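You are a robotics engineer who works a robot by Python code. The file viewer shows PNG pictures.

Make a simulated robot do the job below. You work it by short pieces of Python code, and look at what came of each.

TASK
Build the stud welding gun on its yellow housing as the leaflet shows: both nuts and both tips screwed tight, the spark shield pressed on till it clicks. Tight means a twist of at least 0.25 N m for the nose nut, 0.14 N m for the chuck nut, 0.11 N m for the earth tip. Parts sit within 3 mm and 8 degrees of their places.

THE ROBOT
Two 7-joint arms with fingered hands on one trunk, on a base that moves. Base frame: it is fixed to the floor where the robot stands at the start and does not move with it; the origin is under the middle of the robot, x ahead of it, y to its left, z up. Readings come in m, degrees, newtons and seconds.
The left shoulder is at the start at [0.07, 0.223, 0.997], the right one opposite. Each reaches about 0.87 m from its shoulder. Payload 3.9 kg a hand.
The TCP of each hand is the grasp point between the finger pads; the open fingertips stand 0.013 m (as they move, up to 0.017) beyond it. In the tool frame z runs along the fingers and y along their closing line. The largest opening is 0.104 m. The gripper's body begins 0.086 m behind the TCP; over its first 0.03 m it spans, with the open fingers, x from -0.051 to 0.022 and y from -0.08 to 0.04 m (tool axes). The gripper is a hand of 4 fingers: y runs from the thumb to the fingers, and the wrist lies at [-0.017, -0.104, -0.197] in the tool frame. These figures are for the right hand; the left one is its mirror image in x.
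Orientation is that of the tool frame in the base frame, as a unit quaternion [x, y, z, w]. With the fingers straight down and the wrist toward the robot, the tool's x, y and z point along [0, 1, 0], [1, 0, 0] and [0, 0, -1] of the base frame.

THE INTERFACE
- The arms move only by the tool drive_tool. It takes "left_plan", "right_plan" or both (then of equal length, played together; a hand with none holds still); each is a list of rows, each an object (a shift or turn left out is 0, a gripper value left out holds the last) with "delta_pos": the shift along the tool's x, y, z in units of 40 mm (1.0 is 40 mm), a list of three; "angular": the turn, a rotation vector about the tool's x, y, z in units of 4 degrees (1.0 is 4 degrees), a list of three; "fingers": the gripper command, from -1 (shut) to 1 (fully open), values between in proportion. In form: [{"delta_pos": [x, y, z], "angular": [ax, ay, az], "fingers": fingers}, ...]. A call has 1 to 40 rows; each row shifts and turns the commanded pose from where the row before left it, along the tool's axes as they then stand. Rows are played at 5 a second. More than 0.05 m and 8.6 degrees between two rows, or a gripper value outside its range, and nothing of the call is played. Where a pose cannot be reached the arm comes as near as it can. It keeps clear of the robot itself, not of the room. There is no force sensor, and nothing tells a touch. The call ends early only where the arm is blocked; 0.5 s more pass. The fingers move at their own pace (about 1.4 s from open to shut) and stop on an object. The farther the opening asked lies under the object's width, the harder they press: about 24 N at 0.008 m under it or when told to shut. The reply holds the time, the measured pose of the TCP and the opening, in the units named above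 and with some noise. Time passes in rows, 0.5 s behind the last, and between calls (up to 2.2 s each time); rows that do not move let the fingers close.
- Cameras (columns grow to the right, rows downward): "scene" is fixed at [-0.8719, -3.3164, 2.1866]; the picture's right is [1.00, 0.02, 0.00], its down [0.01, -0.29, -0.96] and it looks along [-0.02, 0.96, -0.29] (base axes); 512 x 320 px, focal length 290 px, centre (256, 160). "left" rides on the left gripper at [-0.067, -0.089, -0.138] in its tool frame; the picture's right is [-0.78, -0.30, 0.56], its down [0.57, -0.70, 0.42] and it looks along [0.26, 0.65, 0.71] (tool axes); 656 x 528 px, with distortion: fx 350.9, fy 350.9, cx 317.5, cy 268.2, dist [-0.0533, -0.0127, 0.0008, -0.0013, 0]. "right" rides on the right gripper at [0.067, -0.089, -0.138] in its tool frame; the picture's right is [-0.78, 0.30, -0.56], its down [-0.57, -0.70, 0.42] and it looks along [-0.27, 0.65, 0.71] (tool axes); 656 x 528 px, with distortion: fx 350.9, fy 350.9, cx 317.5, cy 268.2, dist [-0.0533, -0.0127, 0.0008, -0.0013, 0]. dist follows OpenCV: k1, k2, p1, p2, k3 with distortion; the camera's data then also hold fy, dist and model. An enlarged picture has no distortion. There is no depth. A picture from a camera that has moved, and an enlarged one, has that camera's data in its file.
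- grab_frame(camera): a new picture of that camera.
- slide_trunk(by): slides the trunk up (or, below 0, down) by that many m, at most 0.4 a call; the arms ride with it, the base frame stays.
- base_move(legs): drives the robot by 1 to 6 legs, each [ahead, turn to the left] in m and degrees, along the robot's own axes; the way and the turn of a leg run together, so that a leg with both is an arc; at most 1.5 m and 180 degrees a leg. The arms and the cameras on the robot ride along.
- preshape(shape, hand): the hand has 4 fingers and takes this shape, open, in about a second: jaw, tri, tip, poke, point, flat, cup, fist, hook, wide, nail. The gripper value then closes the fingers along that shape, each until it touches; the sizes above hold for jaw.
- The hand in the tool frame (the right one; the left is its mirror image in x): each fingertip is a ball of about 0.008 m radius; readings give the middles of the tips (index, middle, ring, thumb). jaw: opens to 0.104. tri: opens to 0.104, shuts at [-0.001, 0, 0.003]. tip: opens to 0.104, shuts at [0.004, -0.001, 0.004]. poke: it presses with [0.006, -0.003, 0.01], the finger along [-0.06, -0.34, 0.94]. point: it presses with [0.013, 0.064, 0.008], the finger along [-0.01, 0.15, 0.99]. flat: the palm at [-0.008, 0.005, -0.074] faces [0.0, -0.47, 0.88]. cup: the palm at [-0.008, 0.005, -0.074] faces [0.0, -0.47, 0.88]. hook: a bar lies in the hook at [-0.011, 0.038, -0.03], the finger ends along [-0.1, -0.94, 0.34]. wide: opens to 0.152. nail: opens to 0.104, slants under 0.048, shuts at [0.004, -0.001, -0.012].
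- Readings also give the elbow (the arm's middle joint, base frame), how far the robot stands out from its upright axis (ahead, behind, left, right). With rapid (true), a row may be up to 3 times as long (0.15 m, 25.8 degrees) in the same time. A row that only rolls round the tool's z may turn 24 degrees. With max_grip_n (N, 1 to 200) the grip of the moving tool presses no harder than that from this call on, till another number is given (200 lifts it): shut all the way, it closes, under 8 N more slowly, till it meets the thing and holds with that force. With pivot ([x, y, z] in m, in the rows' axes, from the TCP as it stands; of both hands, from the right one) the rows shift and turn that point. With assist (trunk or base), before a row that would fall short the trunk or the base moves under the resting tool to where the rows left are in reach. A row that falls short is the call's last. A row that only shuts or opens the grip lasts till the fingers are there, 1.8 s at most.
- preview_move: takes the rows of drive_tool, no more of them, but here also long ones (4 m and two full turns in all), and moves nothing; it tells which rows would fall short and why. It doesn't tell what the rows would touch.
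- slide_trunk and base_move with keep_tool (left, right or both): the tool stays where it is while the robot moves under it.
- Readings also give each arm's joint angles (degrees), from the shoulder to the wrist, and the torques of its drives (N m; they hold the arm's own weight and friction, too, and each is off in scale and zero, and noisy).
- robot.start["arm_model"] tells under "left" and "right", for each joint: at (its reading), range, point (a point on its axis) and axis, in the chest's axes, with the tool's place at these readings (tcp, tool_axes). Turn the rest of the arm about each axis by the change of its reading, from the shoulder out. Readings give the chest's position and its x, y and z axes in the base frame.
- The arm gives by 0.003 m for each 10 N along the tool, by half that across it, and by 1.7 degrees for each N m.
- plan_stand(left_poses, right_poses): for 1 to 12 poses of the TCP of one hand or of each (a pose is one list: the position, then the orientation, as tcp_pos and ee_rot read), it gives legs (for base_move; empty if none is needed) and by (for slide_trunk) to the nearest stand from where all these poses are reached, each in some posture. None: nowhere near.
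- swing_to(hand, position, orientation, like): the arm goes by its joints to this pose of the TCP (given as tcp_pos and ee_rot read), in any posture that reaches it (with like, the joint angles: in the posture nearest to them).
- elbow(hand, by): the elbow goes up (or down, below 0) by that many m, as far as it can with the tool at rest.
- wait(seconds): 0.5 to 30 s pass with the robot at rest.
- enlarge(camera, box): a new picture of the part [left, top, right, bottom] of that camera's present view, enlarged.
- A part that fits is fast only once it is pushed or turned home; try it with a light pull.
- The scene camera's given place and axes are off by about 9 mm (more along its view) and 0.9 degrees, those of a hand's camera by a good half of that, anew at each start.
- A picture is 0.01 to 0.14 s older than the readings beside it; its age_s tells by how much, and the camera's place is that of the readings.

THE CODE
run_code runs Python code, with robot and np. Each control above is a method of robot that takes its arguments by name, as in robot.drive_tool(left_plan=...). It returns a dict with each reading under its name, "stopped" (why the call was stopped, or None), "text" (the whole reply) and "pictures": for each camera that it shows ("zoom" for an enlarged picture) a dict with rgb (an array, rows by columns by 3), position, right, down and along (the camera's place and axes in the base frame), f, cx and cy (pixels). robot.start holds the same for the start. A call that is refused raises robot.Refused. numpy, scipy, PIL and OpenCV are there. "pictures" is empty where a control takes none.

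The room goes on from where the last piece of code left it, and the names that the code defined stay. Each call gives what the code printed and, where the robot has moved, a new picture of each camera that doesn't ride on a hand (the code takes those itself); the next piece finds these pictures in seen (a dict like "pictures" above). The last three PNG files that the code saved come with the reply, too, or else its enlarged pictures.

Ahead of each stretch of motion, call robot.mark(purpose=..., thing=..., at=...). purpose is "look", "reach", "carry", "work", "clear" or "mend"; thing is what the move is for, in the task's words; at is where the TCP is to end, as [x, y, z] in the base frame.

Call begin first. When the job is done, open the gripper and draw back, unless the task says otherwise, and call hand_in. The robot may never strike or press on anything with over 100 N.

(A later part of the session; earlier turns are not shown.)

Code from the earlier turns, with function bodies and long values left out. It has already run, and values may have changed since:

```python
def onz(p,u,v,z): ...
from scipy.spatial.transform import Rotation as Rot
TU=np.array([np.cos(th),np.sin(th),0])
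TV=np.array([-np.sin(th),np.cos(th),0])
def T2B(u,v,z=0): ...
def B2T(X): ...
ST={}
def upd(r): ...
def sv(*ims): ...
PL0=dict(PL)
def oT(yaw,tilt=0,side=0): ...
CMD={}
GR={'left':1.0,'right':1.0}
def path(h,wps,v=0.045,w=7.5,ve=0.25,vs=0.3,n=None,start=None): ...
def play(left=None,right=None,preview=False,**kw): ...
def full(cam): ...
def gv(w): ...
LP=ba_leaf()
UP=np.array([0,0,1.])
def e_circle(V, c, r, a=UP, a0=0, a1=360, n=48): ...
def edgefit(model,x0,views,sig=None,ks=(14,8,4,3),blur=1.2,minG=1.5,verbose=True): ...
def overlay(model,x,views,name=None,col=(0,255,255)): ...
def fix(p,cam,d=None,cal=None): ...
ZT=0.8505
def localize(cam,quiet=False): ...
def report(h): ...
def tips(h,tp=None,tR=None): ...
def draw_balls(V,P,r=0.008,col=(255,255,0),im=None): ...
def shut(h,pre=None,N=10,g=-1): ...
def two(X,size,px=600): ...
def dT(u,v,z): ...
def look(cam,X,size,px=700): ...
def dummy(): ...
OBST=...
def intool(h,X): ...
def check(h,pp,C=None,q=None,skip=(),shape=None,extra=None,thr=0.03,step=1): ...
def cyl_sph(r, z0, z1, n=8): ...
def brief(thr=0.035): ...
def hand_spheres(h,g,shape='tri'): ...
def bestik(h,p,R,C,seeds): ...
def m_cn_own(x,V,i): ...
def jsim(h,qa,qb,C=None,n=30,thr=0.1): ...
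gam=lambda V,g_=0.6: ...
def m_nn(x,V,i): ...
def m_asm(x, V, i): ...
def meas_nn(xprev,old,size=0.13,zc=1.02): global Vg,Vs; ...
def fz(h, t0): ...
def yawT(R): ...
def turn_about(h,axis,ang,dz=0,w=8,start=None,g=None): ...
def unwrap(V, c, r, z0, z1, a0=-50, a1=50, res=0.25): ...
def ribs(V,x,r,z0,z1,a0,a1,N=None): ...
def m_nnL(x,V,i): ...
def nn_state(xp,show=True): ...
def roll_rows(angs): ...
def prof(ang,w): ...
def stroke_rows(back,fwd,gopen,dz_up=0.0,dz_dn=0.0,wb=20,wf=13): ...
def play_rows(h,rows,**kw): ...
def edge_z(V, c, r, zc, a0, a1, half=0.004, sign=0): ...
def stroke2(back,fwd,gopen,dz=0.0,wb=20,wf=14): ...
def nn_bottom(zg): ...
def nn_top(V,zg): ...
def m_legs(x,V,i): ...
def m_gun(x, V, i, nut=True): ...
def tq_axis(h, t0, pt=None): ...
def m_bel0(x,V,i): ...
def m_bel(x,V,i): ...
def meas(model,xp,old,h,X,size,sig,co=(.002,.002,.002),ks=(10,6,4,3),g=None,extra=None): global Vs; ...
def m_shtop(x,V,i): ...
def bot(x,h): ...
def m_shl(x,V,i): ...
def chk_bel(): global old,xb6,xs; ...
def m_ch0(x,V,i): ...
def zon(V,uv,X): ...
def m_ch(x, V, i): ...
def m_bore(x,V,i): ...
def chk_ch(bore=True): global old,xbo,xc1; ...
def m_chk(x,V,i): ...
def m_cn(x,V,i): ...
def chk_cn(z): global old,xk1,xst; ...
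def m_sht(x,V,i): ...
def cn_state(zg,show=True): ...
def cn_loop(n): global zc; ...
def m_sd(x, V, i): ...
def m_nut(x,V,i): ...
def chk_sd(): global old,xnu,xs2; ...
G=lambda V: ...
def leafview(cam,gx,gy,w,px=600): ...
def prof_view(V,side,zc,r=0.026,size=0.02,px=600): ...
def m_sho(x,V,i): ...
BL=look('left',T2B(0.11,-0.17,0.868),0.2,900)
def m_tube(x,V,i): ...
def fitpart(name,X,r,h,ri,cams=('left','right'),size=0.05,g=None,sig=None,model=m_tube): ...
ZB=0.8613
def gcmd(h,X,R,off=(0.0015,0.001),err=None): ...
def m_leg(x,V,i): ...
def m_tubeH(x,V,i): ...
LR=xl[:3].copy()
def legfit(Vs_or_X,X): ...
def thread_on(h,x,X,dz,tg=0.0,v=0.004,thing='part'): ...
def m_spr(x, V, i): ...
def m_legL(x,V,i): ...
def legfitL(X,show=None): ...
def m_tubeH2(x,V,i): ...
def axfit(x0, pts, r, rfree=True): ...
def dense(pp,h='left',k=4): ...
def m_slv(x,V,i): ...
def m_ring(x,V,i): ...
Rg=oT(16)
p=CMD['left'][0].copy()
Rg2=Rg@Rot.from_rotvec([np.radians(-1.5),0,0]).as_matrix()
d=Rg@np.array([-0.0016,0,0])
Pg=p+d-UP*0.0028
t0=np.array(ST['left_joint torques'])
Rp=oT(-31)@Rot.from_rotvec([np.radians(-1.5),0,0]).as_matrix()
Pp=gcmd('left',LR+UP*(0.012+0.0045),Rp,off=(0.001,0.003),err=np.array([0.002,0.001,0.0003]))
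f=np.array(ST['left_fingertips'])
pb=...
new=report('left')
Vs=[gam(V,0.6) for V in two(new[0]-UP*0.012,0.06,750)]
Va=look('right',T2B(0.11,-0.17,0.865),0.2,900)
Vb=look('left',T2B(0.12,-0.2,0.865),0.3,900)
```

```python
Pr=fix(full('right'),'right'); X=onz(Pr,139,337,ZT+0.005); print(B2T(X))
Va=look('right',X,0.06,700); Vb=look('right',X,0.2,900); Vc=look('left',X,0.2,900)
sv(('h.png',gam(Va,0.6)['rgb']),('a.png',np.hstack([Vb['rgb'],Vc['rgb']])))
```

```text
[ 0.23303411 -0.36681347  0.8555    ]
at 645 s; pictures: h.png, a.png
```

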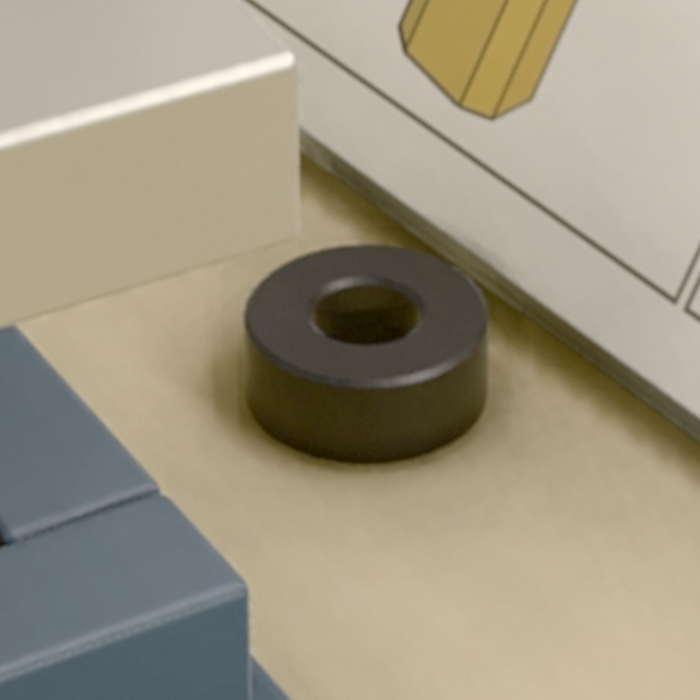

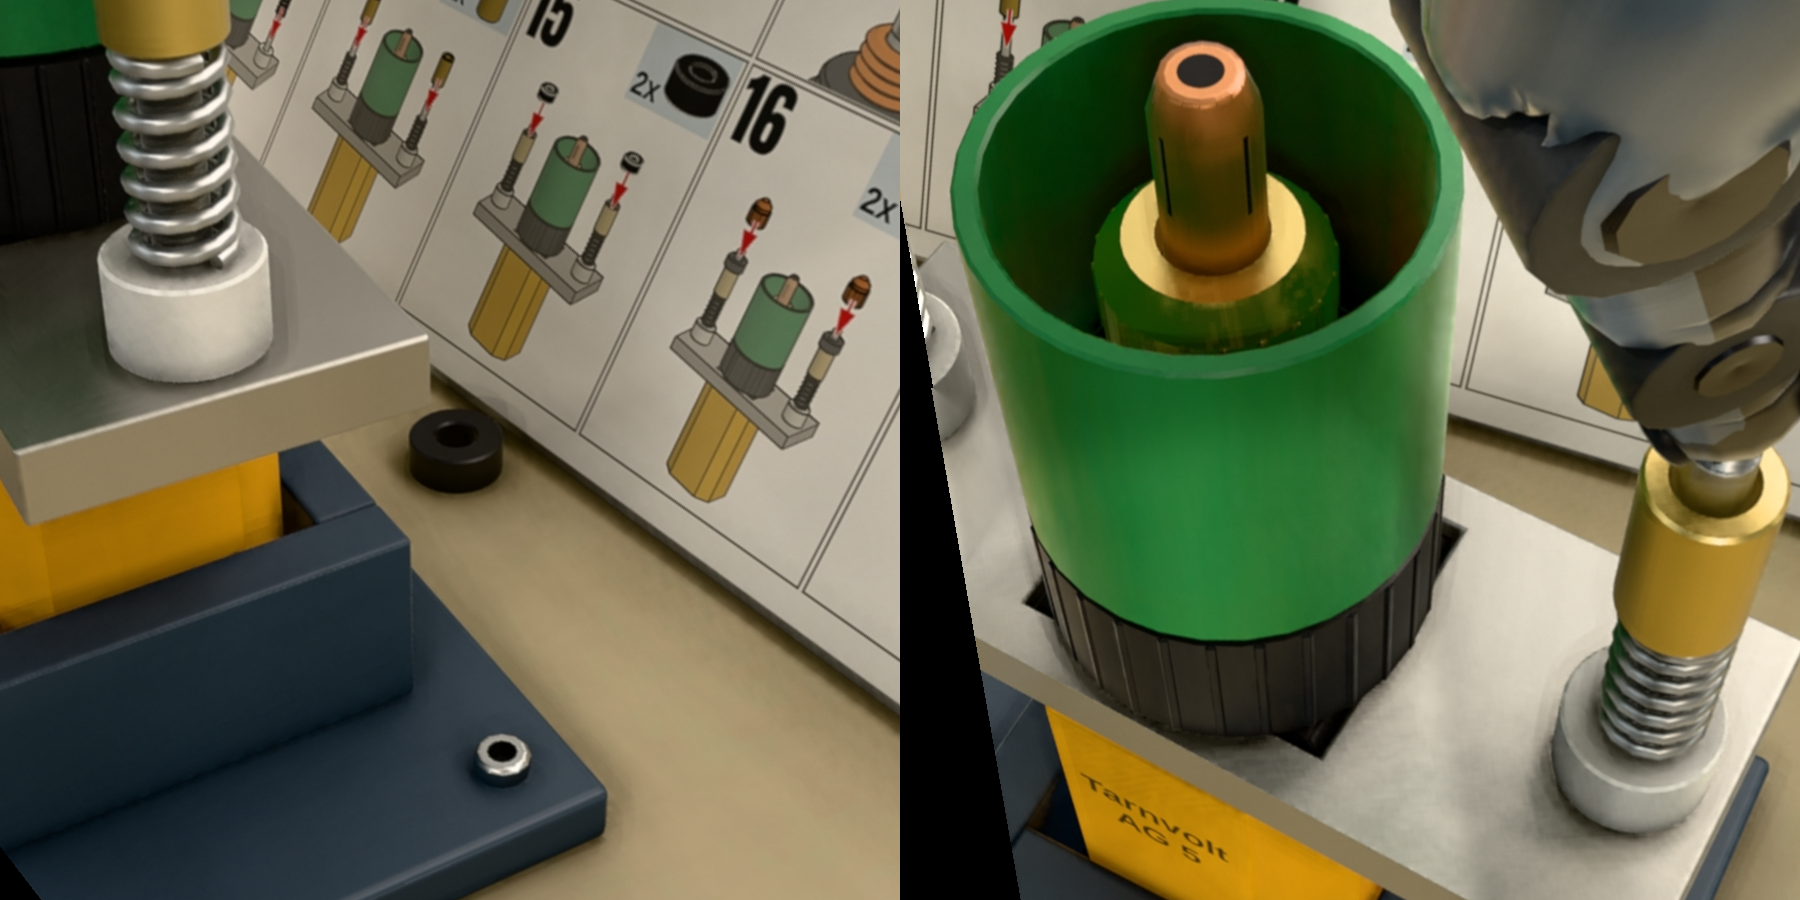

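```python
X=onz(Va,366,315,ZT+0.008); Vg=gam(Va,0.6)
xK=edgefit(m_tube,np.r_[X,0.0105,0.008,0.0045],[Vg],sig=[.003,.003,.00005,.0001,.0001,.0001],ks=(8,5,3)); print(B2T(xK[:3]).round(4),xK[3:]*1000)
E1=onz(Va,330,172,ZT); E2=onz(Va,698,455,ZT); E3=onz(Vb,895,735,ZT); print(B2T(E1).round(4),B2T(E2).round(4),B2T(E3).round(4))
d=(E3-E1)/np.linalg.norm(E3-E1); nl=np.cross(UP,d); print('gap centre-edge',(E1-xK[:3])@nl,'dir',np.degrees(np.arctan2(d@TV,d@TU)))
nrm=np.cross(PL0['ex'],-PL0['ey']); print('lean',np.degrees(np.arcsin(abs(nrm[2]))))
c=onz(Vb,605,833,ZT); print('base corner',B2T(c).round(4),zon(Vb,(605,792),c)); zb_=zon(Vb,(605,792),c); print(B2T(onz(Vb,415,570,zb_)).round(4)); w=onz(Vb,411,692,zb_); print('wall',B2T(w).round(4),zon(Vb,(410,543),w))
OBST['stackR']=('c',0.1386,-0.4578,0.008,1.035); OBST['hbase']=('b',(0.08,-0.47,0),(0.203,-0.325,0.861))
for yaw in (-80,-90,-100,-110,-120):
  for side in (0,):
    R=oT(yaw); P=gcmd('left',xK[:3]*[1,1,0]+UP*(ZT+0.012),R,off=(0.001,0.002),err=np.zeros(3))
    pp=path('left',[(P+UP*0.2,R,gv(0.022)),(P,R,gv(0.022))]); check('left',pp[6:],skip=('table',),thr=None); print(yaw,brief(0.03),getattr(check,'q',None))
```

```text
fit inliers 0.54 med px 0.34
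[ 0.2347 -0.3667  0.8585] [10.4660212   7.99365231  4.43306208]
[ 0.2492 -0.3359  0.8505] [ 0.2542 -0.3891  0.8505] [ 0.2619 -0.4822  0.8505]
gap centre-edge 0.017170281336844482 dir -85.07092164885752
lean 29.811556515748535
base corner [ 0.2012 -0.4748  0.8505] 0.8607252573406048
[ 0.2024 -0.405   0.8607]
wall [ 0.1842 -0.4354  0.8607] 0.8958845464752181
-80 ({'leaflet': (-12, 'hand9'), 'rib': (14, 'hand4'), 'holder': (27, 'hand13'), 'legL': (23, 'wrist'), 'stackL': (22, 'hand25'), 'hbase': (15, 'hand0')}, True, 30) None
-90 ({'leaflet': (-11, 'hand9'), 'rib': (17, 'hand4'), 'holder': (24, 'hand2'), 'hbase': (11, 'hand0')}, True, 30) None
-100 ({'leaflet': (-8, 'hand9'), 'rib': (21, 'hand4'), 'holder': (18, 'hand2'), 'hbase': (8, 'hand0')}, True, 27) None
-110 ({'leaflet': (-9, 'hand11'), 'rib': (20, 'hand11'), 'housing': (27, 'hand2'), 'holder': (13, 'hand2'), 'plate': (28, 'hand3'), 'nose': (29, 'hand2'), 'shield': (29, 'hand0'), 'hbase': (5, 'hand0')}, True, 26) None
-120 ({'leaflet': (-11, 'hand12'), 'rib': (16, 'hand11'), 'housing': (23, 'hand2'), 'holder': (8, 'hand2'), 'plate': (24, 'hand3'), 'nose': (25, 'hand2'), 'shield': (25, 'hand2'), 'hbase': (3, 'hand0')}, True, 26) None
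at 645 s; pictures: none, as the robot has not moved
```

```python
nn=nrm/np.linalg.norm(nrm); nn=nn if nn[2]>0 else -nn; o=LP.mean(0); print('ring centre to plane',(xK[:3]-o)@nn,(E2-o)@nn)
Hs=hand_spheres('left',gv(0.022)); print((np.array(Hs)*1000).round(0))
for yaw in (-85,-95,-100,-105,-110):
    R=oT(yaw); P=gcmd('left',xK[:3]*[1,1,0]+UP*(ZT+0.012),R,off=(0.001,0.002),err=np.zeros(3))
    dd=((P+Hs[:,:3]@R.T-o)@nn-Hs[:,3])*1000; print(yaw,{i:round(v) for i,v in enumerate(dd) if v<12})
```

```text
(h, g, shape='tri')
ring centre to plane 0.014366373691965549 -0.00442899128958708
[[ -11.   21.    5.    8.]
 [ -11.   32.  -18.   11.]
 [ -11.   37.  -42.   12.]
 [ -11.   33.  -68.   13.]
 [  11.   21.    5.    8.]
 [  11.   32.  -18.   11.]
 [  11.   37.  -42.   12.]
 [  11.   33.  -68.   13.]
 [  31.   -6.  -56.   10.]
 [  34.   12.  -40.   11.]
 [  35.   30.  -50.   12.]
 [   0.  -20.    4.   10.]
 [   0.  -30.  -20.   13.]
 [  -3.  -35.  -48.   15.]
 [  -5.  -40.  -78.   19.]
 [  -6.   22.  -88.   18.]
 [  -6.   -5. -102.   19.]
 [  -5.  -33. -118.   21.]
 [  14.   22.  -88.   18.]
 [  14.   -5. -102.   19.]
 [  13.  -33. -118.   21.]
 [  33.   22.  -88.   18.]
 [  33.   -5. -102.   19.]
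 [  30.  -33. -118.   21.]
 [  17.  -70. -153.   36.]
 [ -71.  -99. -148.   22.]
 [ -40.  -90. -152.   16.]]
-85 {4: -3, 5: 6, 8: 8, 9: -3, 10: 0, 11: 5}
-95 {4: 0, 5: 11, 8: 7, 9: -1, 10: 5, 11: 2, 12: 9}
-100 {4: 2, 8: 7, 9: 0, 10: 8, 11: 0, 12: 6}
-105 {4: 3, 8: 7, 9: 2, 10: 10, 11: -1, 12: 4}
-110 {4: 5, 8: 8, 9: 3, 11: -3, 12: 2}
at 645 s; pictures: none, as the robot has not moved
```

```python
Ry=lambda a:Rot.from_rotvec([0,np.radians(a),0]).as_matrix(); Rx=lambda a:Rot.from_rotvec([np.radians(a),0,0]).as_matrix()
dl=d if d@TV>0 else -d; nL=np.cross(dl,UP); nL=nL if nL@TU>0 else -nL     # along the gap to the left, and toward the leaflet
Rk=oT(-78)@Ry(5); gk=gv(0.027); MID=np.array([0.0111,0.0215,0.0037])
tipP=xK[:3]+nL*0.003-dl*0.0215; Pk=tipP-Rk@MID; Pk[2]=0.8646
print('TCP',B2T(Pk).round(4))
def planeclr(P,R,g):
    Hs=hand_spheres('left',g); dd=((P+Hs[:,:3]@R.T-o)@nn-Hs[:,3])*1000; return {i:round(v) for i,v in enumerate(dd) if v<14}
print(planeclr(Pk,Rk,gk))
check('left',path('left',[(Pk+UP*0.2,Rk,gk),(Pk,Rk,gk)])[6:],skip=('table',),thr=None); print(brief(0.03))
p,R=CMD['left']; Ph=Pk+UP*0.016-np.array([0.002,0.0005,0.0005])
pb=path('left',[(p+UP*0.012+dT(4,2,0),R,gv(0.012)),(T2B(0.20,-0.42,1.08),oT(-50),gk),(T2B(0.232,-0.372,1.04),Rk,gk),(Ph+UP*0.08+dT(5,0,0),Rk,gk),(Ph+UP*0.02,Rk,gk),(Ph,Rk,gk)],v=0.036,ve=0.2)
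check('left',dense(pb),thr=None); print(len(pb),brief(0.03)); print([B2T(a).round(3).tolist() for a,_,_ in pb])
play(left=pb,preview=True)
```

```text
TCP [ 0.2239 -0.3692  0.8646]
{4: 4, 9: 10, 10: 12}
({'leaflet': (-3, 'hand4'), 'rib': (22, 'hand4'), 'housing': (19, 'hand16'), 'holder': (14, 'hand13'), 'legL': (7, 'wrist'), 'plate': (13, 'hand17'), 'nose': (25, 'hand16'), 'shield': (25, 'hand16'), 'stackL': (3, 'wrist'), 'hbase': (7, 'hand0')}, True, 26)
14 ({'leaflet': (4, 'hand4'), 'table': (15, 'hand0'), 'housing': (23, 'hand14'), 'holder': (15, 'hand12'), 'legL': (7, 'wrist'), 'legR': (15, 'hand11'), 'plate': (11, 'hand14'), 'nose': (23, 'hand16'), 'chuck': (20, 'hand11'), 'shield': (18, 'hand11'), 'stackL': (9, 'wrist'), 'hbase': (10, 'hand0')}, True, 14)
[[0.136, -0.457, 1.079], [0.149, -0.451, 1.081], [0.177, -0.436, 1.081], [0.2, -0.42, 1.08], [0.212, -0.406, 1.076], [0.223, -0.391, 1.067], [0.23, -0.378, 1.055], [0.232, -0.372, 1.037], [0.23, -0.37, 1.002], [0.228, -0.37, 0.967], [0.224, -0.37, 0.933], [0.222, -0.37, 0.905], [0.222, -0.37, 0.887], [0.222, -0.37, 0.88]]
14 every row is in reach
left fingertips at the last pose, as now bent (base frame): [[1.034, -0.006, 0.875], [1.052, -0.004, 0.877], [1.065, 0.008, 0.936], [1.04, 0.007, 0.877]]
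at 645 s; pictures: scene
```

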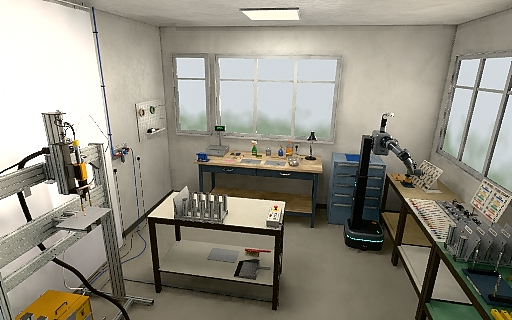

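```python
for yaw in (-80,-85,-90,-95):
  for side in (1,3,5):
    Rk=oT(yaw)@Ry(side); Pk=tipP-Rk@MID; Pk[2]=0.8646
    pp=path('left',[(Pk+UP*0.2,Rk,gk),(Pk,Rk,gk)],v=0.02)[12:]; pp+=[(Pk+dT(-0.04*s,s,0),Rk,gk) for s in range(10,90,10)]
    check('left',pp,skip=('table','leaflet','rib'),thr=None); print(yaw,side,planeclr(Pk,Rk,gk),brief(0.02))
```

```text
-80 1 {4: 4, 5: 13, 9: 6, 10: 8} ({'leaflet': (-8, 'hand4'), 'holder': (19, 'hand13'), 'stackL': (17, 'wrist'), 'hbase': (4, 'hand0')}, True, 1)
-80 3 {4: 4, 5: 14, 9: 8, 10: 10} ({'leaflet': (-8, 'hand4'), 'holder': (17, 'hand13'), 'legL': (17, 'wrist'), 'plate': (18, 'hand17'), 'stackL': (12, 'wrist'), 'hbase': (4, 'hand0')}, True, 9)
-80 5 {4: 5, 9: 10, 10: 12} ({'leaflet': (-9, 'hand4'), 'housing': (20, 'hand16'), 'holder': (15, 'hand13'), 'legL': (19, 'wrist'), 'plate': (14, 'hand17'), 'stackL': (13, 'wrist'), 'hbase': (4, 'hand0')}, True, 19)
-85 1 {4: 4, 5: 14, 9: 5, 10: 9, 11: 13} ({'leaflet': (-8, 'hand4'), 'holder': (18, 'hand2'), 'hbase': (4, 'hand0')}, True, 1)
-85 3 {4: 5, 9: 7, 10: 11, 11: 13} ({'leaflet': (-8, 'hand4'), 'holder': (16, 'hand2'), 'hbase': (4, 'hand0')}, True, 1)
-85 5 {4: 5, 9: 9, 10: 13, 11: 13} ({'leaflet': (-8, 'hand4'), 'holder': (14, 'hand2'), 'plate': (18, 'hand17'), 'stackL': (18, 'wrist'), 'hbase': (4, 'hand0')}, True, 4)
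-90 1 {4: 5, 9: 4, 10: 9, 11: 9} ({'leaflet': (-9, 'hand9'), 'holder': (16, 'hand2'), 'hbase': (4, 'hand0')}, True, 1)
-90 3 {4: 5, 9: 6, 10: 12, 11: 9} ({'leaflet': (-8, 'hand4'), 'holder': (15, 'hand2'), 'hbase': (4, 'hand0')}, True, 1)
-90 5 {4: 5, 9: 8, 10: 14, 11: 9} ({'leaflet': (-8, 'hand4'), 'holder': (13, 'hand2'), 'hbase': (4, 'hand0')}, True, 1)
-95 1 {4: 5, 8: 13, 9: 4, 10: 10, 11: 6, 12: 13} ({'leaflet': (-9, 'hand9'), 'holder': (15, 'hand2'), 'hbase': (3, 'hand0')}, True, 1)
-95 3 {4: 5, 9: 6, 10: 12, 11: 6, 12: 14} ({'leaflet': (-8, 'hand4'), 'holder': (13, 'hand2'), 'hbase': (4, 'hand0')}, True, 1)
-95 5 {4: 5, 9: 8, 11: 6} ({'leaflet': (-8, 'hand4'), 'holder': (12, 'hand2'), 'hbase': (4, 'hand0')}, True, 1)
at 645 s; pictures: none, as the robot has not moved
```

```python
Rk=oT(-88)@Ry(4); Pk=tipP-Rk@MID; Pk[2]=0.8646; print(B2T(Pk).round(4),planeclr(Pk,Rk,gk))
p,R=CMD['left']; Ph=Pk+UP*0.016-np.array([0.002,0.0005,0.0005])
pb=path('left',[(p+UP*0.012+dT(4,2,0),R,gv(0.012)),(T2B(0.20,-0.42,1.08),oT(-55),gk),(T2B(0.236,-0.372,1.04),Rk,gk),(Ph+UP*0.08+dT(9,0,0),Rk,gk),(Ph+UP*0.02+dT(2,0,0),Rk,gk),(Ph,Rk,gk)],v=0.036,ve=0.2)
check('left',dense(pb),skip=('leaflet','rib'),thr=None); print(len(pb),brief(0.03)); print([min(planeclr(a,b,c).values(),default=99) for a,b,c in pb])
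rk=[(Pk+dT(-0.045*s-0.0009*max(0,s-60)**2*3,s,0),Rk,gk) for s in range(0,130,10)]
check('left',dense(pb)+rk,skip=('leaflet','rib','table'),thr=None); print(brief(0.03)); print([min(planeclr(a,b,c).values(),default=99) for a,b,c in rk],B2T(rk[-1][0]))
play(left=pb+rk,preview=True)
```

```text
[ 0.2274 -0.3668  0.8646] {4: 5, 9: 7, 10: 12, 11: 11}
16 ({'leaflet': (4, 'hand4'), 'table': (15, 'hand0'), 'housing': (26, 'hand3'), 'holder': (17, 'hand1'), 'legL': (26, 'wrist'), 'legR': (15, 'hand11'), 'plate': (23, 'hand14'), 'nose': (26, 'hand15'), 'chuck': (20, 'hand11'), 'shield': (18, 'hand11'), 'hbase': (10, 'hand0')}, True, 14)
[99, 99, 99, 99, 99, 99, 99, 99, 99, 99, 99, 99, 99, 99, 99, 99]
({'leaflet': (-7, 'hand4'), 'housing': (25, 'hand16'), 'holder': (14, 'hand2'), 'board': (29, 'hand0'), 'legL': (19, 'wrist'), 'legR': (15, 'hand11'), 'plate': (21, 'hand16'), 'nose': (26, 'hand15'), 'chuck': (20, 'hand11'), 'shield': (18, 'hand11'), 'stackL': (22, 'wrist'), 'hbase': (3, 'hand0')}, True, 14)
[5, 4, 4, 3, 3, 2, 2, 1, 1, 2, 3, 5, 7] [ 0.21231995 -0.24681375  0.8646    ]
29 every row is in reach
left fingertips at the last pose, as now bent (base frame): [[1.043, 0.119, 0.859], [1.061, 0.117, 0.861], [1.077, 0.127, 0.92], [1.051, 0.13, 0.861]]
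at 645 s; pictures: scene
```

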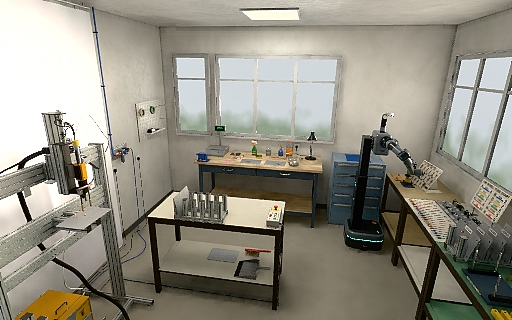

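```python
robot.mark(purpose='mend',thing='second black ring',at=list(map(float,Ph)))
play(left=pb,max_grip_n=14); print(ST['left_fingertips']); dummy()
```

```text
left t 649.1 T [ 0.2264 -0.369   0.8797] err mm [ 0.6 -1.5 -0.4] deg [ 0.13 -0.02  0.01] open 0.0257 q [56.4, 41.6, -92.7, 84.2, 98.4, -23.5, -50.0] elb [ 0.04 -0.07  1.3 ]
[[-0.0087, 0.0214, 0.0041], [0.0113, 0.0216, 0.0048], [0.0301, -0.0064, -0.0539], [0.0004, -0.0218, 0.0033]]
at 649 s; pictures: scene, n.png
```

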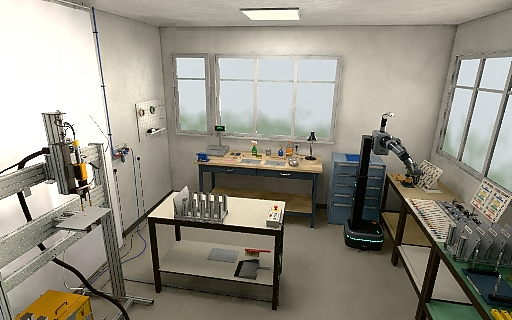

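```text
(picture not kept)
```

```python
Vs=[gam(V,0.6) for V in two(xK[:3]+UP*0.012,0.09,800)]; new=report('left'); print('ring in tool',(intool('left',xK[:3])*1000).round(1)); tp=tips('left'); print([B2T(t).round(4).tolist() for t in tp])
sv(('b.png',np.hstack([draw_balls(V,tp,0.0065,im=overlay(m_tube,xK,[V])) for V in Vs])))
```

```text
loc l649.1 40 rms 0.83 [ 1.45 -0.93 -0.54] [-0.007  0.016  0.096]
loc r649.1 90 rms 0.53 [-0.03  0.87 -0.1 ] [-0.061 -0.055  0.044]
left true-cmd mm [ 3.2 -1.5  0.2] deg [0.14 0.03 0.18]
ring in tool [ 4.3 -1.6 22.2]
[[0.2213, -0.3903, 0.8756], [0.2413, -0.3898, 0.8763], [0.255, -0.3614, 0.9362], [0.2287, -0.3468, 0.8771]]
at 649 s; pictures: b.png
```

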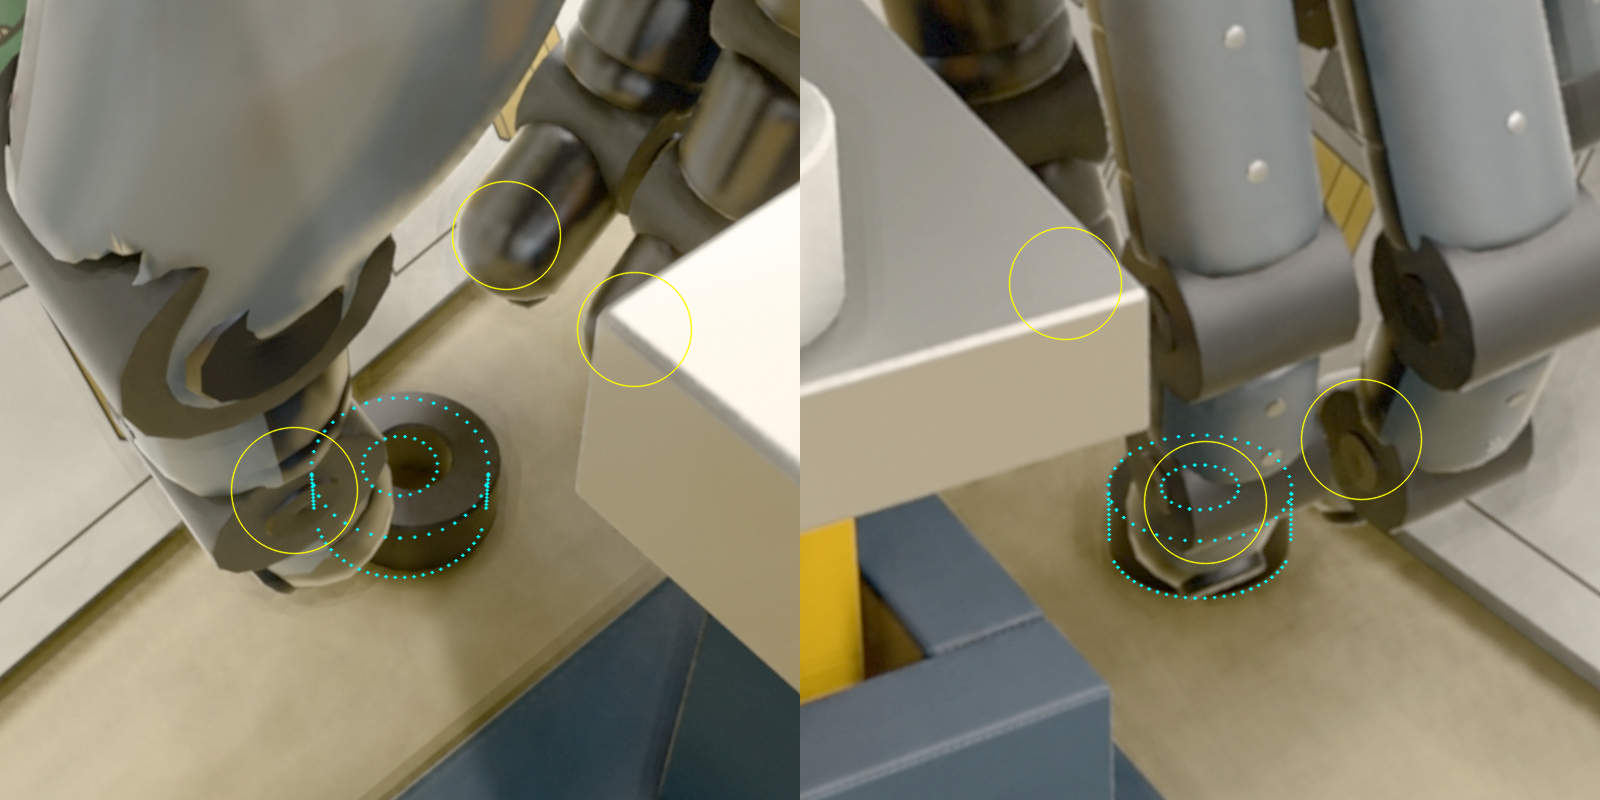

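```python
def m_tubeP(x,V,i):
    c=x[:3]; r,h,ri=x[3:6]
    if V['cam']=='left': return [e_circle(V,c,r-0.0003,UP,0,190,30),e_circle(V,c,ri+0.0003,UP,0,200,16),e_circle(V,c-UP*h,r,UP,-10,70,16)]
    return m_tube(x,V,i)
Vl=gam(look('left',xK[:3],0.05,700),0.6)
x0=xK.copy(); x0[:3]+=dT(-0.7,-1.2,0.8); xK_=edgefit(m_tubeP,x0,[Vl,Vg],sig=[.003,.003,.002,.00005,.00005,.00005],ks=(10,6,3)); print(B2T(xK_[:3]).round(4))
print('ring in tool',(intool('left',xK_[:3])*1000).round(1),'to leaflet plane',(xK_[:3]-o)@nn)
sv(('c.png',overlay(m_tubeP,xK_,[Vl,Vg])))
```

```text
fit inliers 0.45 med px 0.38
[ 0.2339 -0.368   0.8596]
ring in tool [ 3.6 -0.4 21.1] to leaflet plane 0.015658171020106897
at 649 s; pictures: c.png
```

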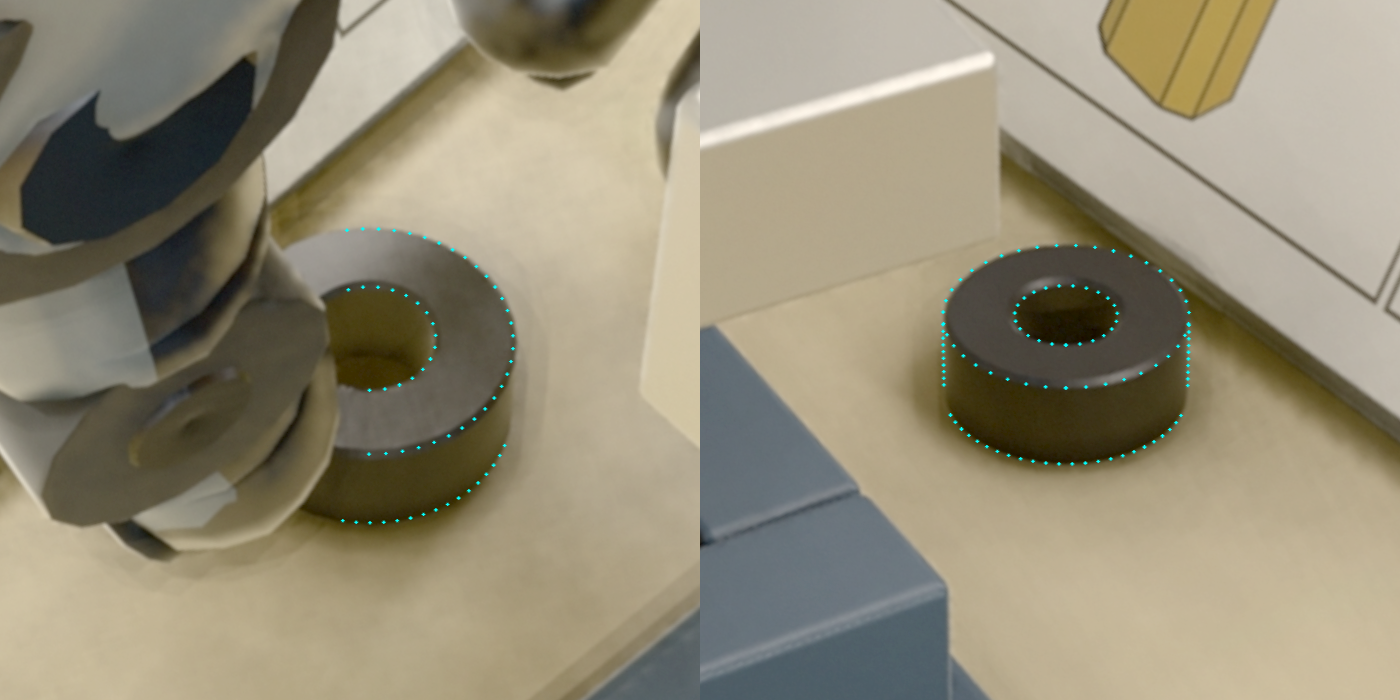

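```python
xK=xK_; ZT2=0.8515; err=new[0]-CMD['left'][0]
S0=T2B(0.2287,-0.3685,0.8657)-err; R1_=oT(-84)
pa=path('left',[(S0+UP*0.004,Rk),(S0,Rk)],v=0.007,vs=0.6,ve=0.4)
pr=path('left',[(S0+dT(-2.2,35,0),Rk),(S0+dT(-5,75,0),Rk),(S0+dT(-13,105,-0.4),oT(-86)@Ry(2)),(S0+dT(-22,128,-0.7),R1_)],v=0.012,start=(S0,Rk),vs=0.3,ve=0.2)
check('left',[(a+err,b,c) for a,b,c in pa+pr],skip=('leaflet','rib','table'),thr=None); print(len(pr),brief(0.02),[min(planeclr(a+err,b,c).values(),default=99) for a,b,c in pa+pr])
robot.mark(purpose='mend',thing='second black ring',at=list(map(float,pr[-1][0])))
t0=np.array(ST['left_joint torques'])
play(left=pa+pr); print(ST['left_fingertips']); dummy()
```

```text
14 ({'leaflet': (-7, 'hand4'), 'holder': (15, 'hand2'), 'legL': (20, 'wrist'), 'hbase': (3, 'hand0')}, True, 51) [10, 7, 5, 4, 4, 4, 3, 3, 3, 2, 2, 2, 3, 4, 6, 8, 9, 10]
left t 653.1 T [ 0.2048 -0.2392  0.8655] err mm [1.5 0.  0.7] deg [ 0.11 -0.23  0.02] open 0.0259 q [45.7, 55.3, -82.3, 85.1, 112.5, -31.4, -70.4] elb [-0.01 -0.    1.3 ]
[[-0.0087, 0.0214, 0.0041], [0.0113, 0.0216, 0.0048], [0.0301, -0.0064, -0.0539], [0.0004, -0.0218, 0.0033]]
at 653 s; pictures: scene, n.png
```

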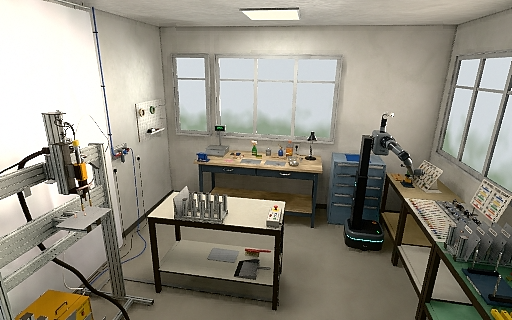

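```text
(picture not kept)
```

```python
localize('left'); localize('right'); new=report('left'); print(B2T(new[0])); Xe=new[0]+new[1]@np.array([0.001,0.007,0]); Xe[2]=0.8595
Vs=[gam(look(c,Xe,0.08,750),0.6) for c in('left','right')]
sv(('d.png',overlay(m_tubeP,np.r_[Xe,0.0105,0.008,0.0045],Vs)))
```

```text
loc l653.1 123 rms 0.70 [ 1.14 -0.6   0.43] [-0.059 -0.053  0.054]
loc r653.1 141 rms 0.46 [-0.03  0.96 -0.04] [-0.069 -0.059  0.044]
left true-cmd mm [3.6 0.1 1.2] deg [ 0.02 -0.32  0.11]
[ 0.20686469 -0.23884136  0.86596084]
at 653 s; pictures: d.png
```

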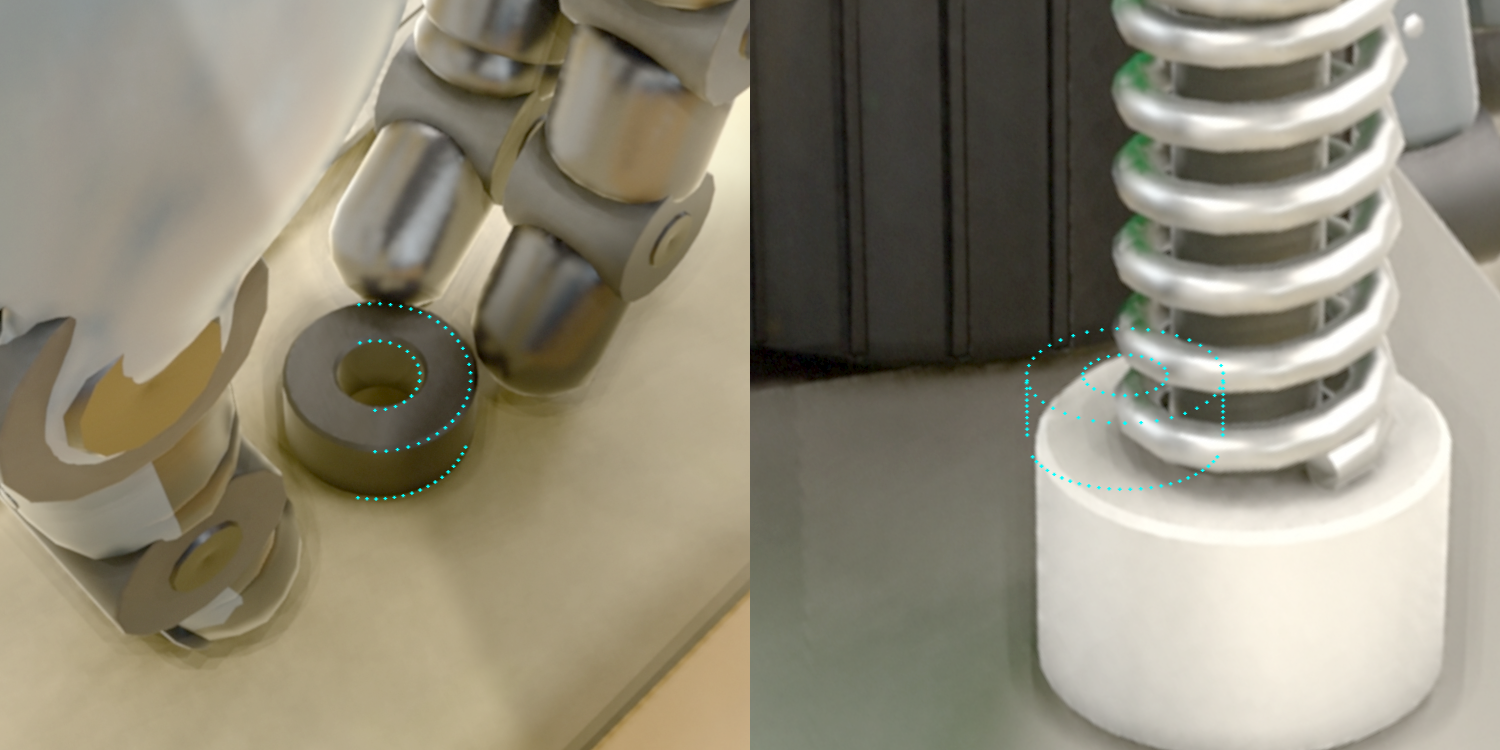

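```python
print('near edge',B2T(onz(BL,203,637,ZB)).round(4),B2T(onz(BL,452,895,ZB)).round(4))
p,R=CMD['left']; p=p.copy(); d_=R@np.array([-0.0003,0.0045,0]); Pg=p+d_-UP*0.0032
robot.mark(purpose='mend',thing='second black ring',at=list(map(float,Pg)))
t0=np.array(ST['left_joint torques'])
r=shut('left',[(p+d_*0.6,R,gv(0.022)),(p+d_-UP*0.0008,R,gv(0.018)),(p+d_-UP*0.0022,R,gv(0.018)),(Pg,R,gv(0.018))],N=4); print(fz('left',t0)); dummy()
```

```text
near edge [ 0.0448 -0.1627  0.8613] [ 0.0437 -0.2335  0.8613]
left t 654.7 T [ 0.2054 -0.2444  0.8626] err mm [ 1.8 -0.7  1. ] deg [ 0.11 -0.23  0.02] open 0.0158 q [45.8, 54.4, -82.5, 84.6, 111.8, -31.2, -69.6] elb [-0.01 -0.01  1.3 ]
tips [[-8.1, 14.9, 3.9], [11.1, 15.8, 4.1], [29.5, -5.7, -61.2], [-0.6, -14.6, 2.7]]
[-0.7  0.5  3.4]
at 655 s; pictures: scene, n.png
```

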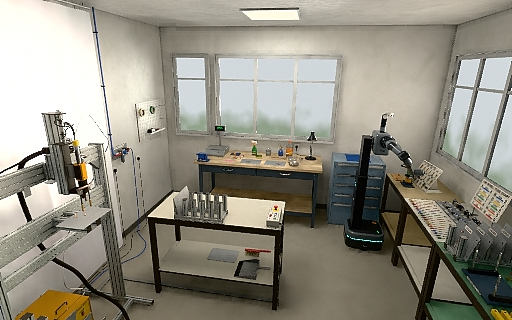

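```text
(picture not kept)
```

```python
localize('left'); new=report('left'); print(B2T(new[0])); Xe=new[0]+new[1]@np.array([0.001,0.003,0]); Xe[2]=0.8595
V=gam(look('left',Xe,0.06,750),0.6); xk=edgefit(m_tubeP,np.r_[Xe,0.0105,0.008,0.0045],[V],sig=[.003,.003,.00005,.00005,.00005,.00005],ks=(12,6,3)); print('ring in tool',(intool('left',xk[:3])*1000).round(1))
sv(('e.png',overlay(m_tubeP,xk,[V])))
p,R=CMD['left']; er=np.array([0.002,0.0007,0.001])
ph=[(p+UP*z,R,-1) for z in (0.004,0.013,0.023)]
ph+=path('left',[(T2B(0.165,-0.225,0.8865)-er,oT(-70)),(T2B(0.112,-0.21,0.884)-er,oT(-50)),(T2B(0.104,-0.195,0.8752)-er,oT(-38))],v=0.035,start=(ph[-1][0],R),vs=0.5,ve=0.5)
print(len(ph)); check('left',dense([(a+er,b,gv(0.014)) for a,b,c in ph]),skip=('leaflet','rib','table'),thr=None); print(brief(0.02)); print([B2T(a+er).round(3).tolist() for a,_,_ in ph])
```

```text
loc l654.7 114 rms 0.67 [ 0.41 -0.17  0.45] [-0.062 -0.004  0.09 ]
left true-cmd mm [ 3.9 -0.5  2.4] deg [ 0.13 -0.33  0.11]
[ 0.2074296  -0.24381846  0.86390704]
fit inliers 0.47 med px 0.20
ring in tool [1.  3.3 4.4]
11
({'leaflet': (4, 'hand9'), 'board': (0, 'hand0'), 'peg0': (12, 'hand11'), 'peg2': (5, 'hand0'), 'peg3': (3, 'hand4')}, True, 32)
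[[0.205, -0.243, 0.867], [0.205, -0.243, 0.876], [0.205, -0.243, 0.886], [0.195, -0.238, 0.886], [0.178, -0.23, 0.886], [0.158, -0.223, 0.886], [0.136, -0.218, 0.886], [0.118, -0.214, 0.885], [0.109, -0.207, 0.883], [0.105, -0.2, 0.878], [0.104, -0.195, 0.875]]
at 655 s; pictures: e.png
```

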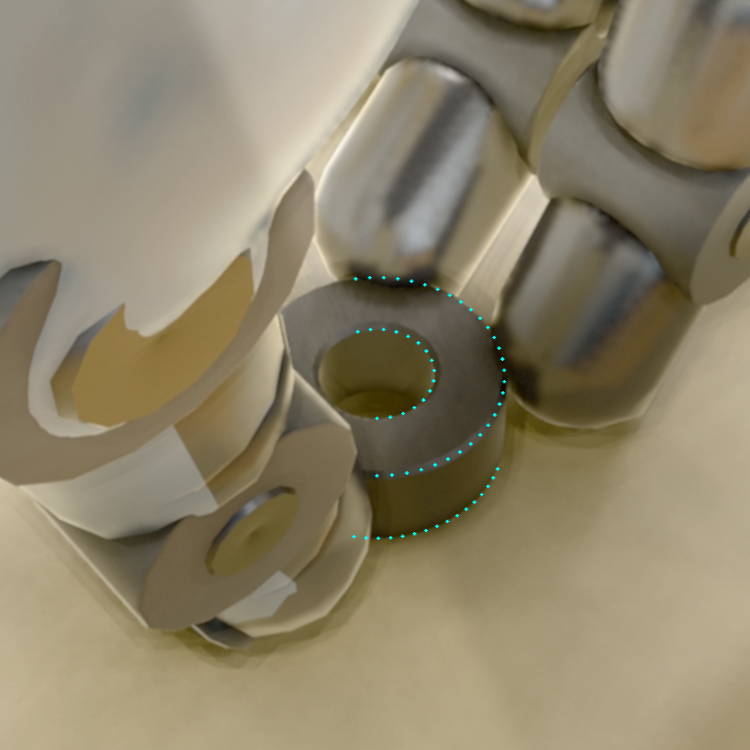

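```python
ph=[(p+UP*z,R,-1) for z in (0.004,0.013,0.024)]
ph+=path('left',[(T2B(0.165,-0.225,0.888)-er,oT(-70)),(T2B(0.112,-0.21,0.885)-er,oT(-50)),(T2B(0.104,-0.195,0.8755)-er,oT(-38))],v=0.035,start=(ph[-1][0],R),vs=0.5,ve=0.5)
robot.mark(purpose='mend',thing='second black ring',at=list(map(float,ph[-1][0])))
play(left=ph); print(ST['left_fingertips']); dummy()
```

```text
left t 657.5 T [ 0.1031 -0.1964  0.873 ] err mm [ 0.9 -0.5 -1.5] deg [-0.21 -0.08 -0.18] open 0.0 q [-5.8, 61.9, -50.8, 110.2, 15.9, -22.2, 27.0] elb [-0.21  0.05  1.26]
[[-0.0068, 0.0044, 0.0042], [0.0115, 0.004, 0.0031], [0.0296, -0.0059, -0.0594], [-0.0009, -0.0067, 0.0033]]
at 658 s; pictures: scene, n.png
```

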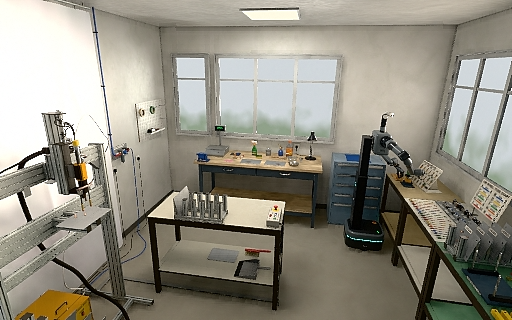

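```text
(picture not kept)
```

```python
localize('left'); localize('right'); new=report('left'); print(B2T(new[0])); Xe=new[0]+new[1]@np.array([0.001,0.003,0.0044])
Vs=[gam(look(c,Xe,0.06,750),0.6) for c in('left','right')]
sv(('f.png',overlay(m_tubeP,np.r_[Xe,0.0105,0.008,0.0045],Vs)))
```

```text
loc l657.5 121 rms 0.48 [0.53 0.77 1.  ] [ 0.018 -0.059  0.015]
loc r657.5 154 rms 0.39 [-0.05  0.89 -0.02] [-0.068 -0.059  0.055]
left true-cmd mm [ 1.3  0.3 -0.2] deg [-0.14 -0.1  -0.05]
[ 0.10341959 -0.19550746  0.87433802]
at 658 s; pictures: f.png
```

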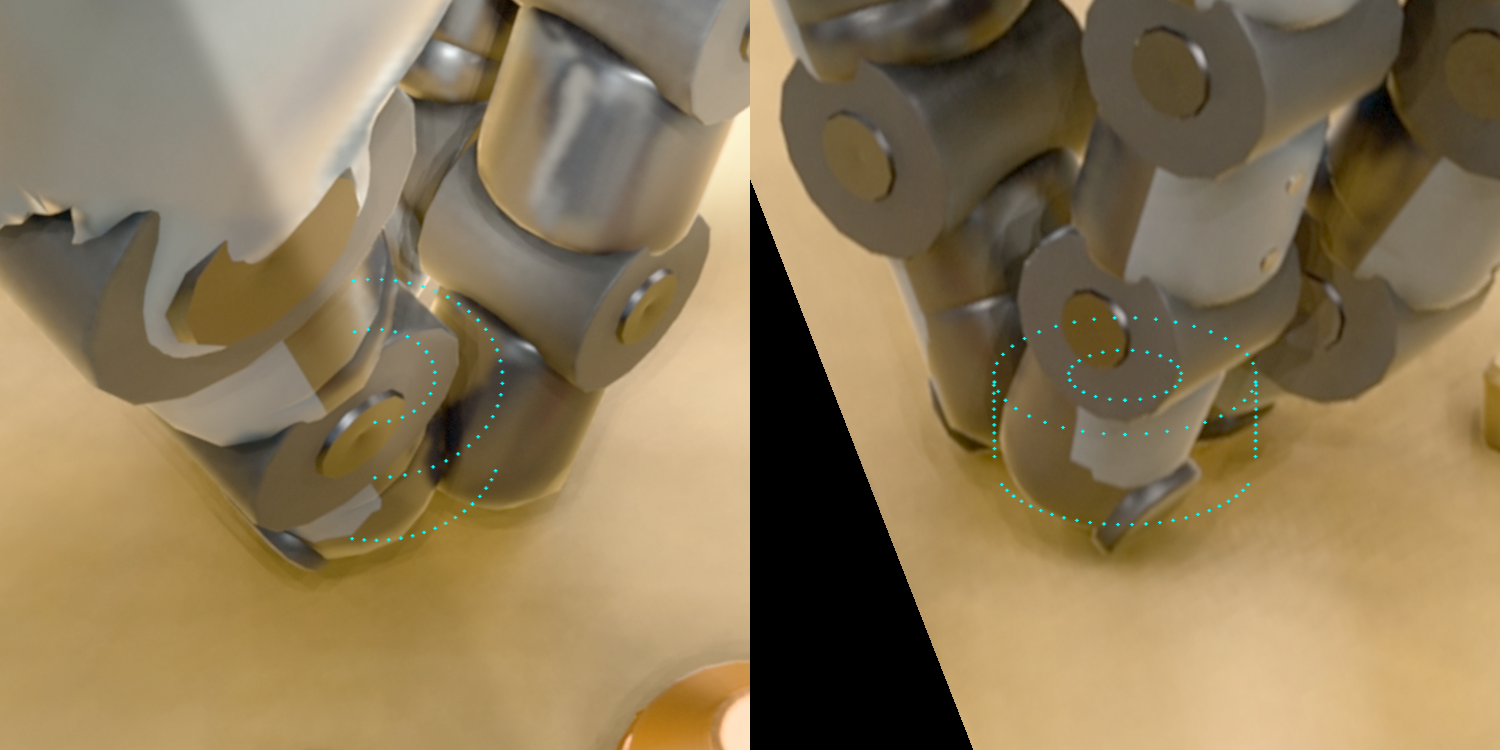

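```python
X=T2B(0.2,-0.245,0.856)
Va=look('left',X,0.16,900); sv(('g.png',Va['rgb']),('h.png',np.hstack([full('left')['rgb'],full('right')['rgb']])))
```

```text
at 658 s; pictures: g.png, h.png
```

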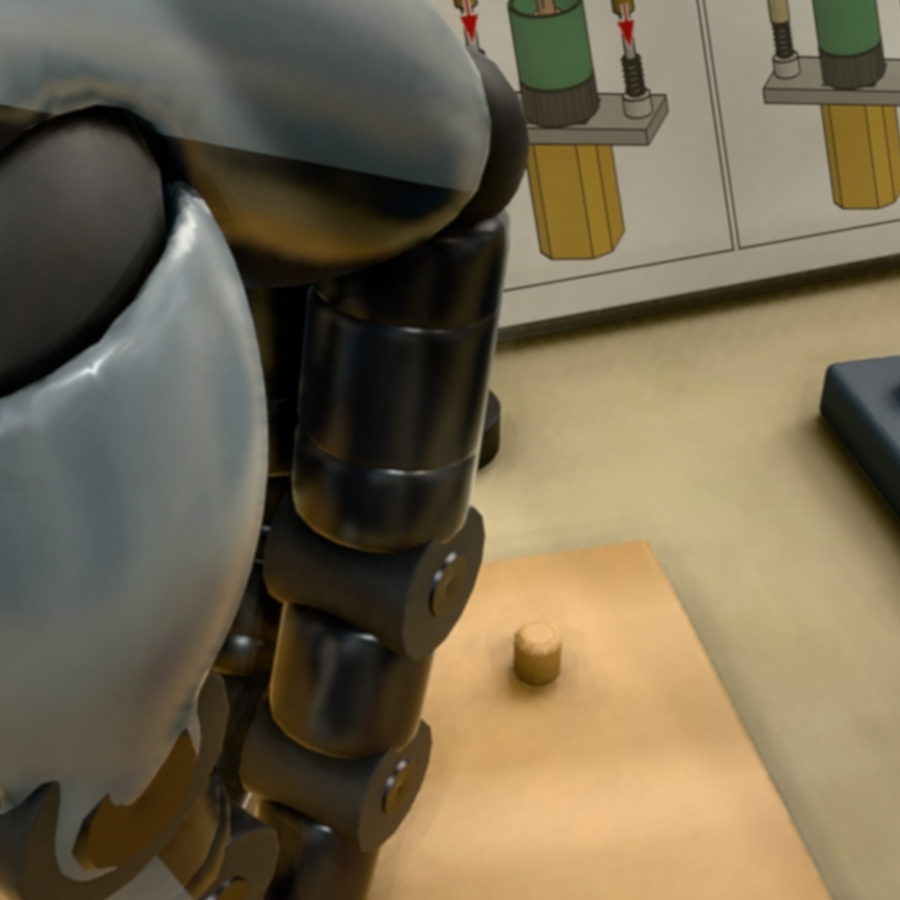

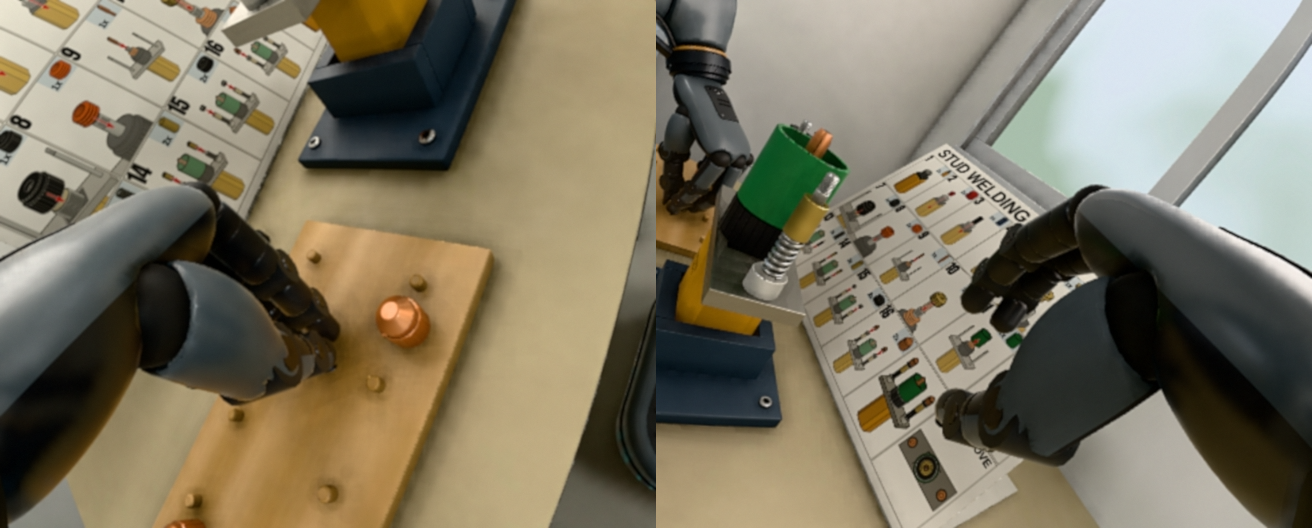

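```python
p,R=CMD['left']; P1_=T2B(0.115,-0.205,0.93); R1_=oT(-45)
robot.mark(purpose='mend',thing='second black ring',at=list(map(float,P1_)))
play(left=path('left',[(p+UP*0.02,R,gv(0.02)),(P1_,R1_,gv(0.04))],v=0.03),max_grip_n=20)
r=upd(robot.preshape(shape='nail',hand='left')); GR['left']=1.0; print(r['text'][:1500])
P2_=T2B(0.125,-0.21,0.925)
play(left=path('left',[(P2_,R1_,gv(0.031))],v=0.03)+[(P2_,R1_,gv(0.031))]); print(ST['left_fingertips']); dummy()
```

```text
left t 659.0 T [ 0.1174 -0.2037  0.9305] err mm [2.6 0.9 0.5] deg [-0.11 -0.04  0.  ] open 0.0362 q [3.0, 72.7, -55.2, 119.8, 27.0, -23.7, 22.8] elb [-0.18  0.07  1.31]
time: 660.0
left_tcp_pos: [0.9623, 0.1806, 0.9305]
left_ee_rot: [0.951, 0.31, 0.0, 0.0]
left_opening: 0.0981
left_shape: nail
left_fingertips: [[-0.012, 0.0572, 0.0032], [0.0111, -0.0026, -0.0426], [0.0301, -0.0068, -0.0541], [-0.0001, -0.059, 0.002]]
left_joint angles: [3.0, 72.7, -55.2, 119.7, 27.0, -23.7, 22.8]
left_joint torques: [6.22, 8.54, 5.13, 4.26, -0.91, 0.64, 0.14]
left_elbow: [0.7151, 0.501, 1.3071]
right_tcp_pos: [0.9797, -0.196, 1.0386]
right_ee_rot: [0.338, 0.89, 0.288, 0.108]
right_opening: 0.0395
right_shape: tri
right_fingertips: [[0.0087, 0.0269, 0.0045], [-0.0107, 0.0285, 0.0043], [-0.0296, -0.0069, -0.0543], [0.0002, -0.0292, 0.0036]]
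right_joint angles: [33.4, 77.7, -80.7, 113.2, 45.1, 22.4, 10.2]
right_joint torques: [10.35, 9.23, 8.75, 4.84, -0.48, 0.87, -0.02]
right_elbow: [0.6096, -0.4778, 1.3555]
trunk travel left (down, up): [-0.864, 0.076]
robot x, y, heading: [0.5291, 0.0348, -10.7]
stands out: [0.53, 0.238, 0.565, 0.561]
chest position: [0.5285, 0.0375, 1.4138]
chest axes: [[0.9822, -0.1877, -0.0001], [0.1877, 0.9822, 0.0], [0.0001, 0.0, 1.0]]
left t 661.0 T [ 0.1268 -0.2103  0.9242] err mm [ 1.7 -0.5 -0.8] deg [0.   0.   0.11] open 0.0462 q [5.2, 70.5, -56.4, 117.6, 28.0, -24.3, 21.9] elb [-0.17  0.07  1.29]
[[-0.0096, 0.0233, -0.0115], [0.0119, -0.0041, -0.0459], [0.0301, -0.0068, -0.0541], [-0.0008, -0.0353, -0.008]]
at 661 s; pictures: scene, n.png
```

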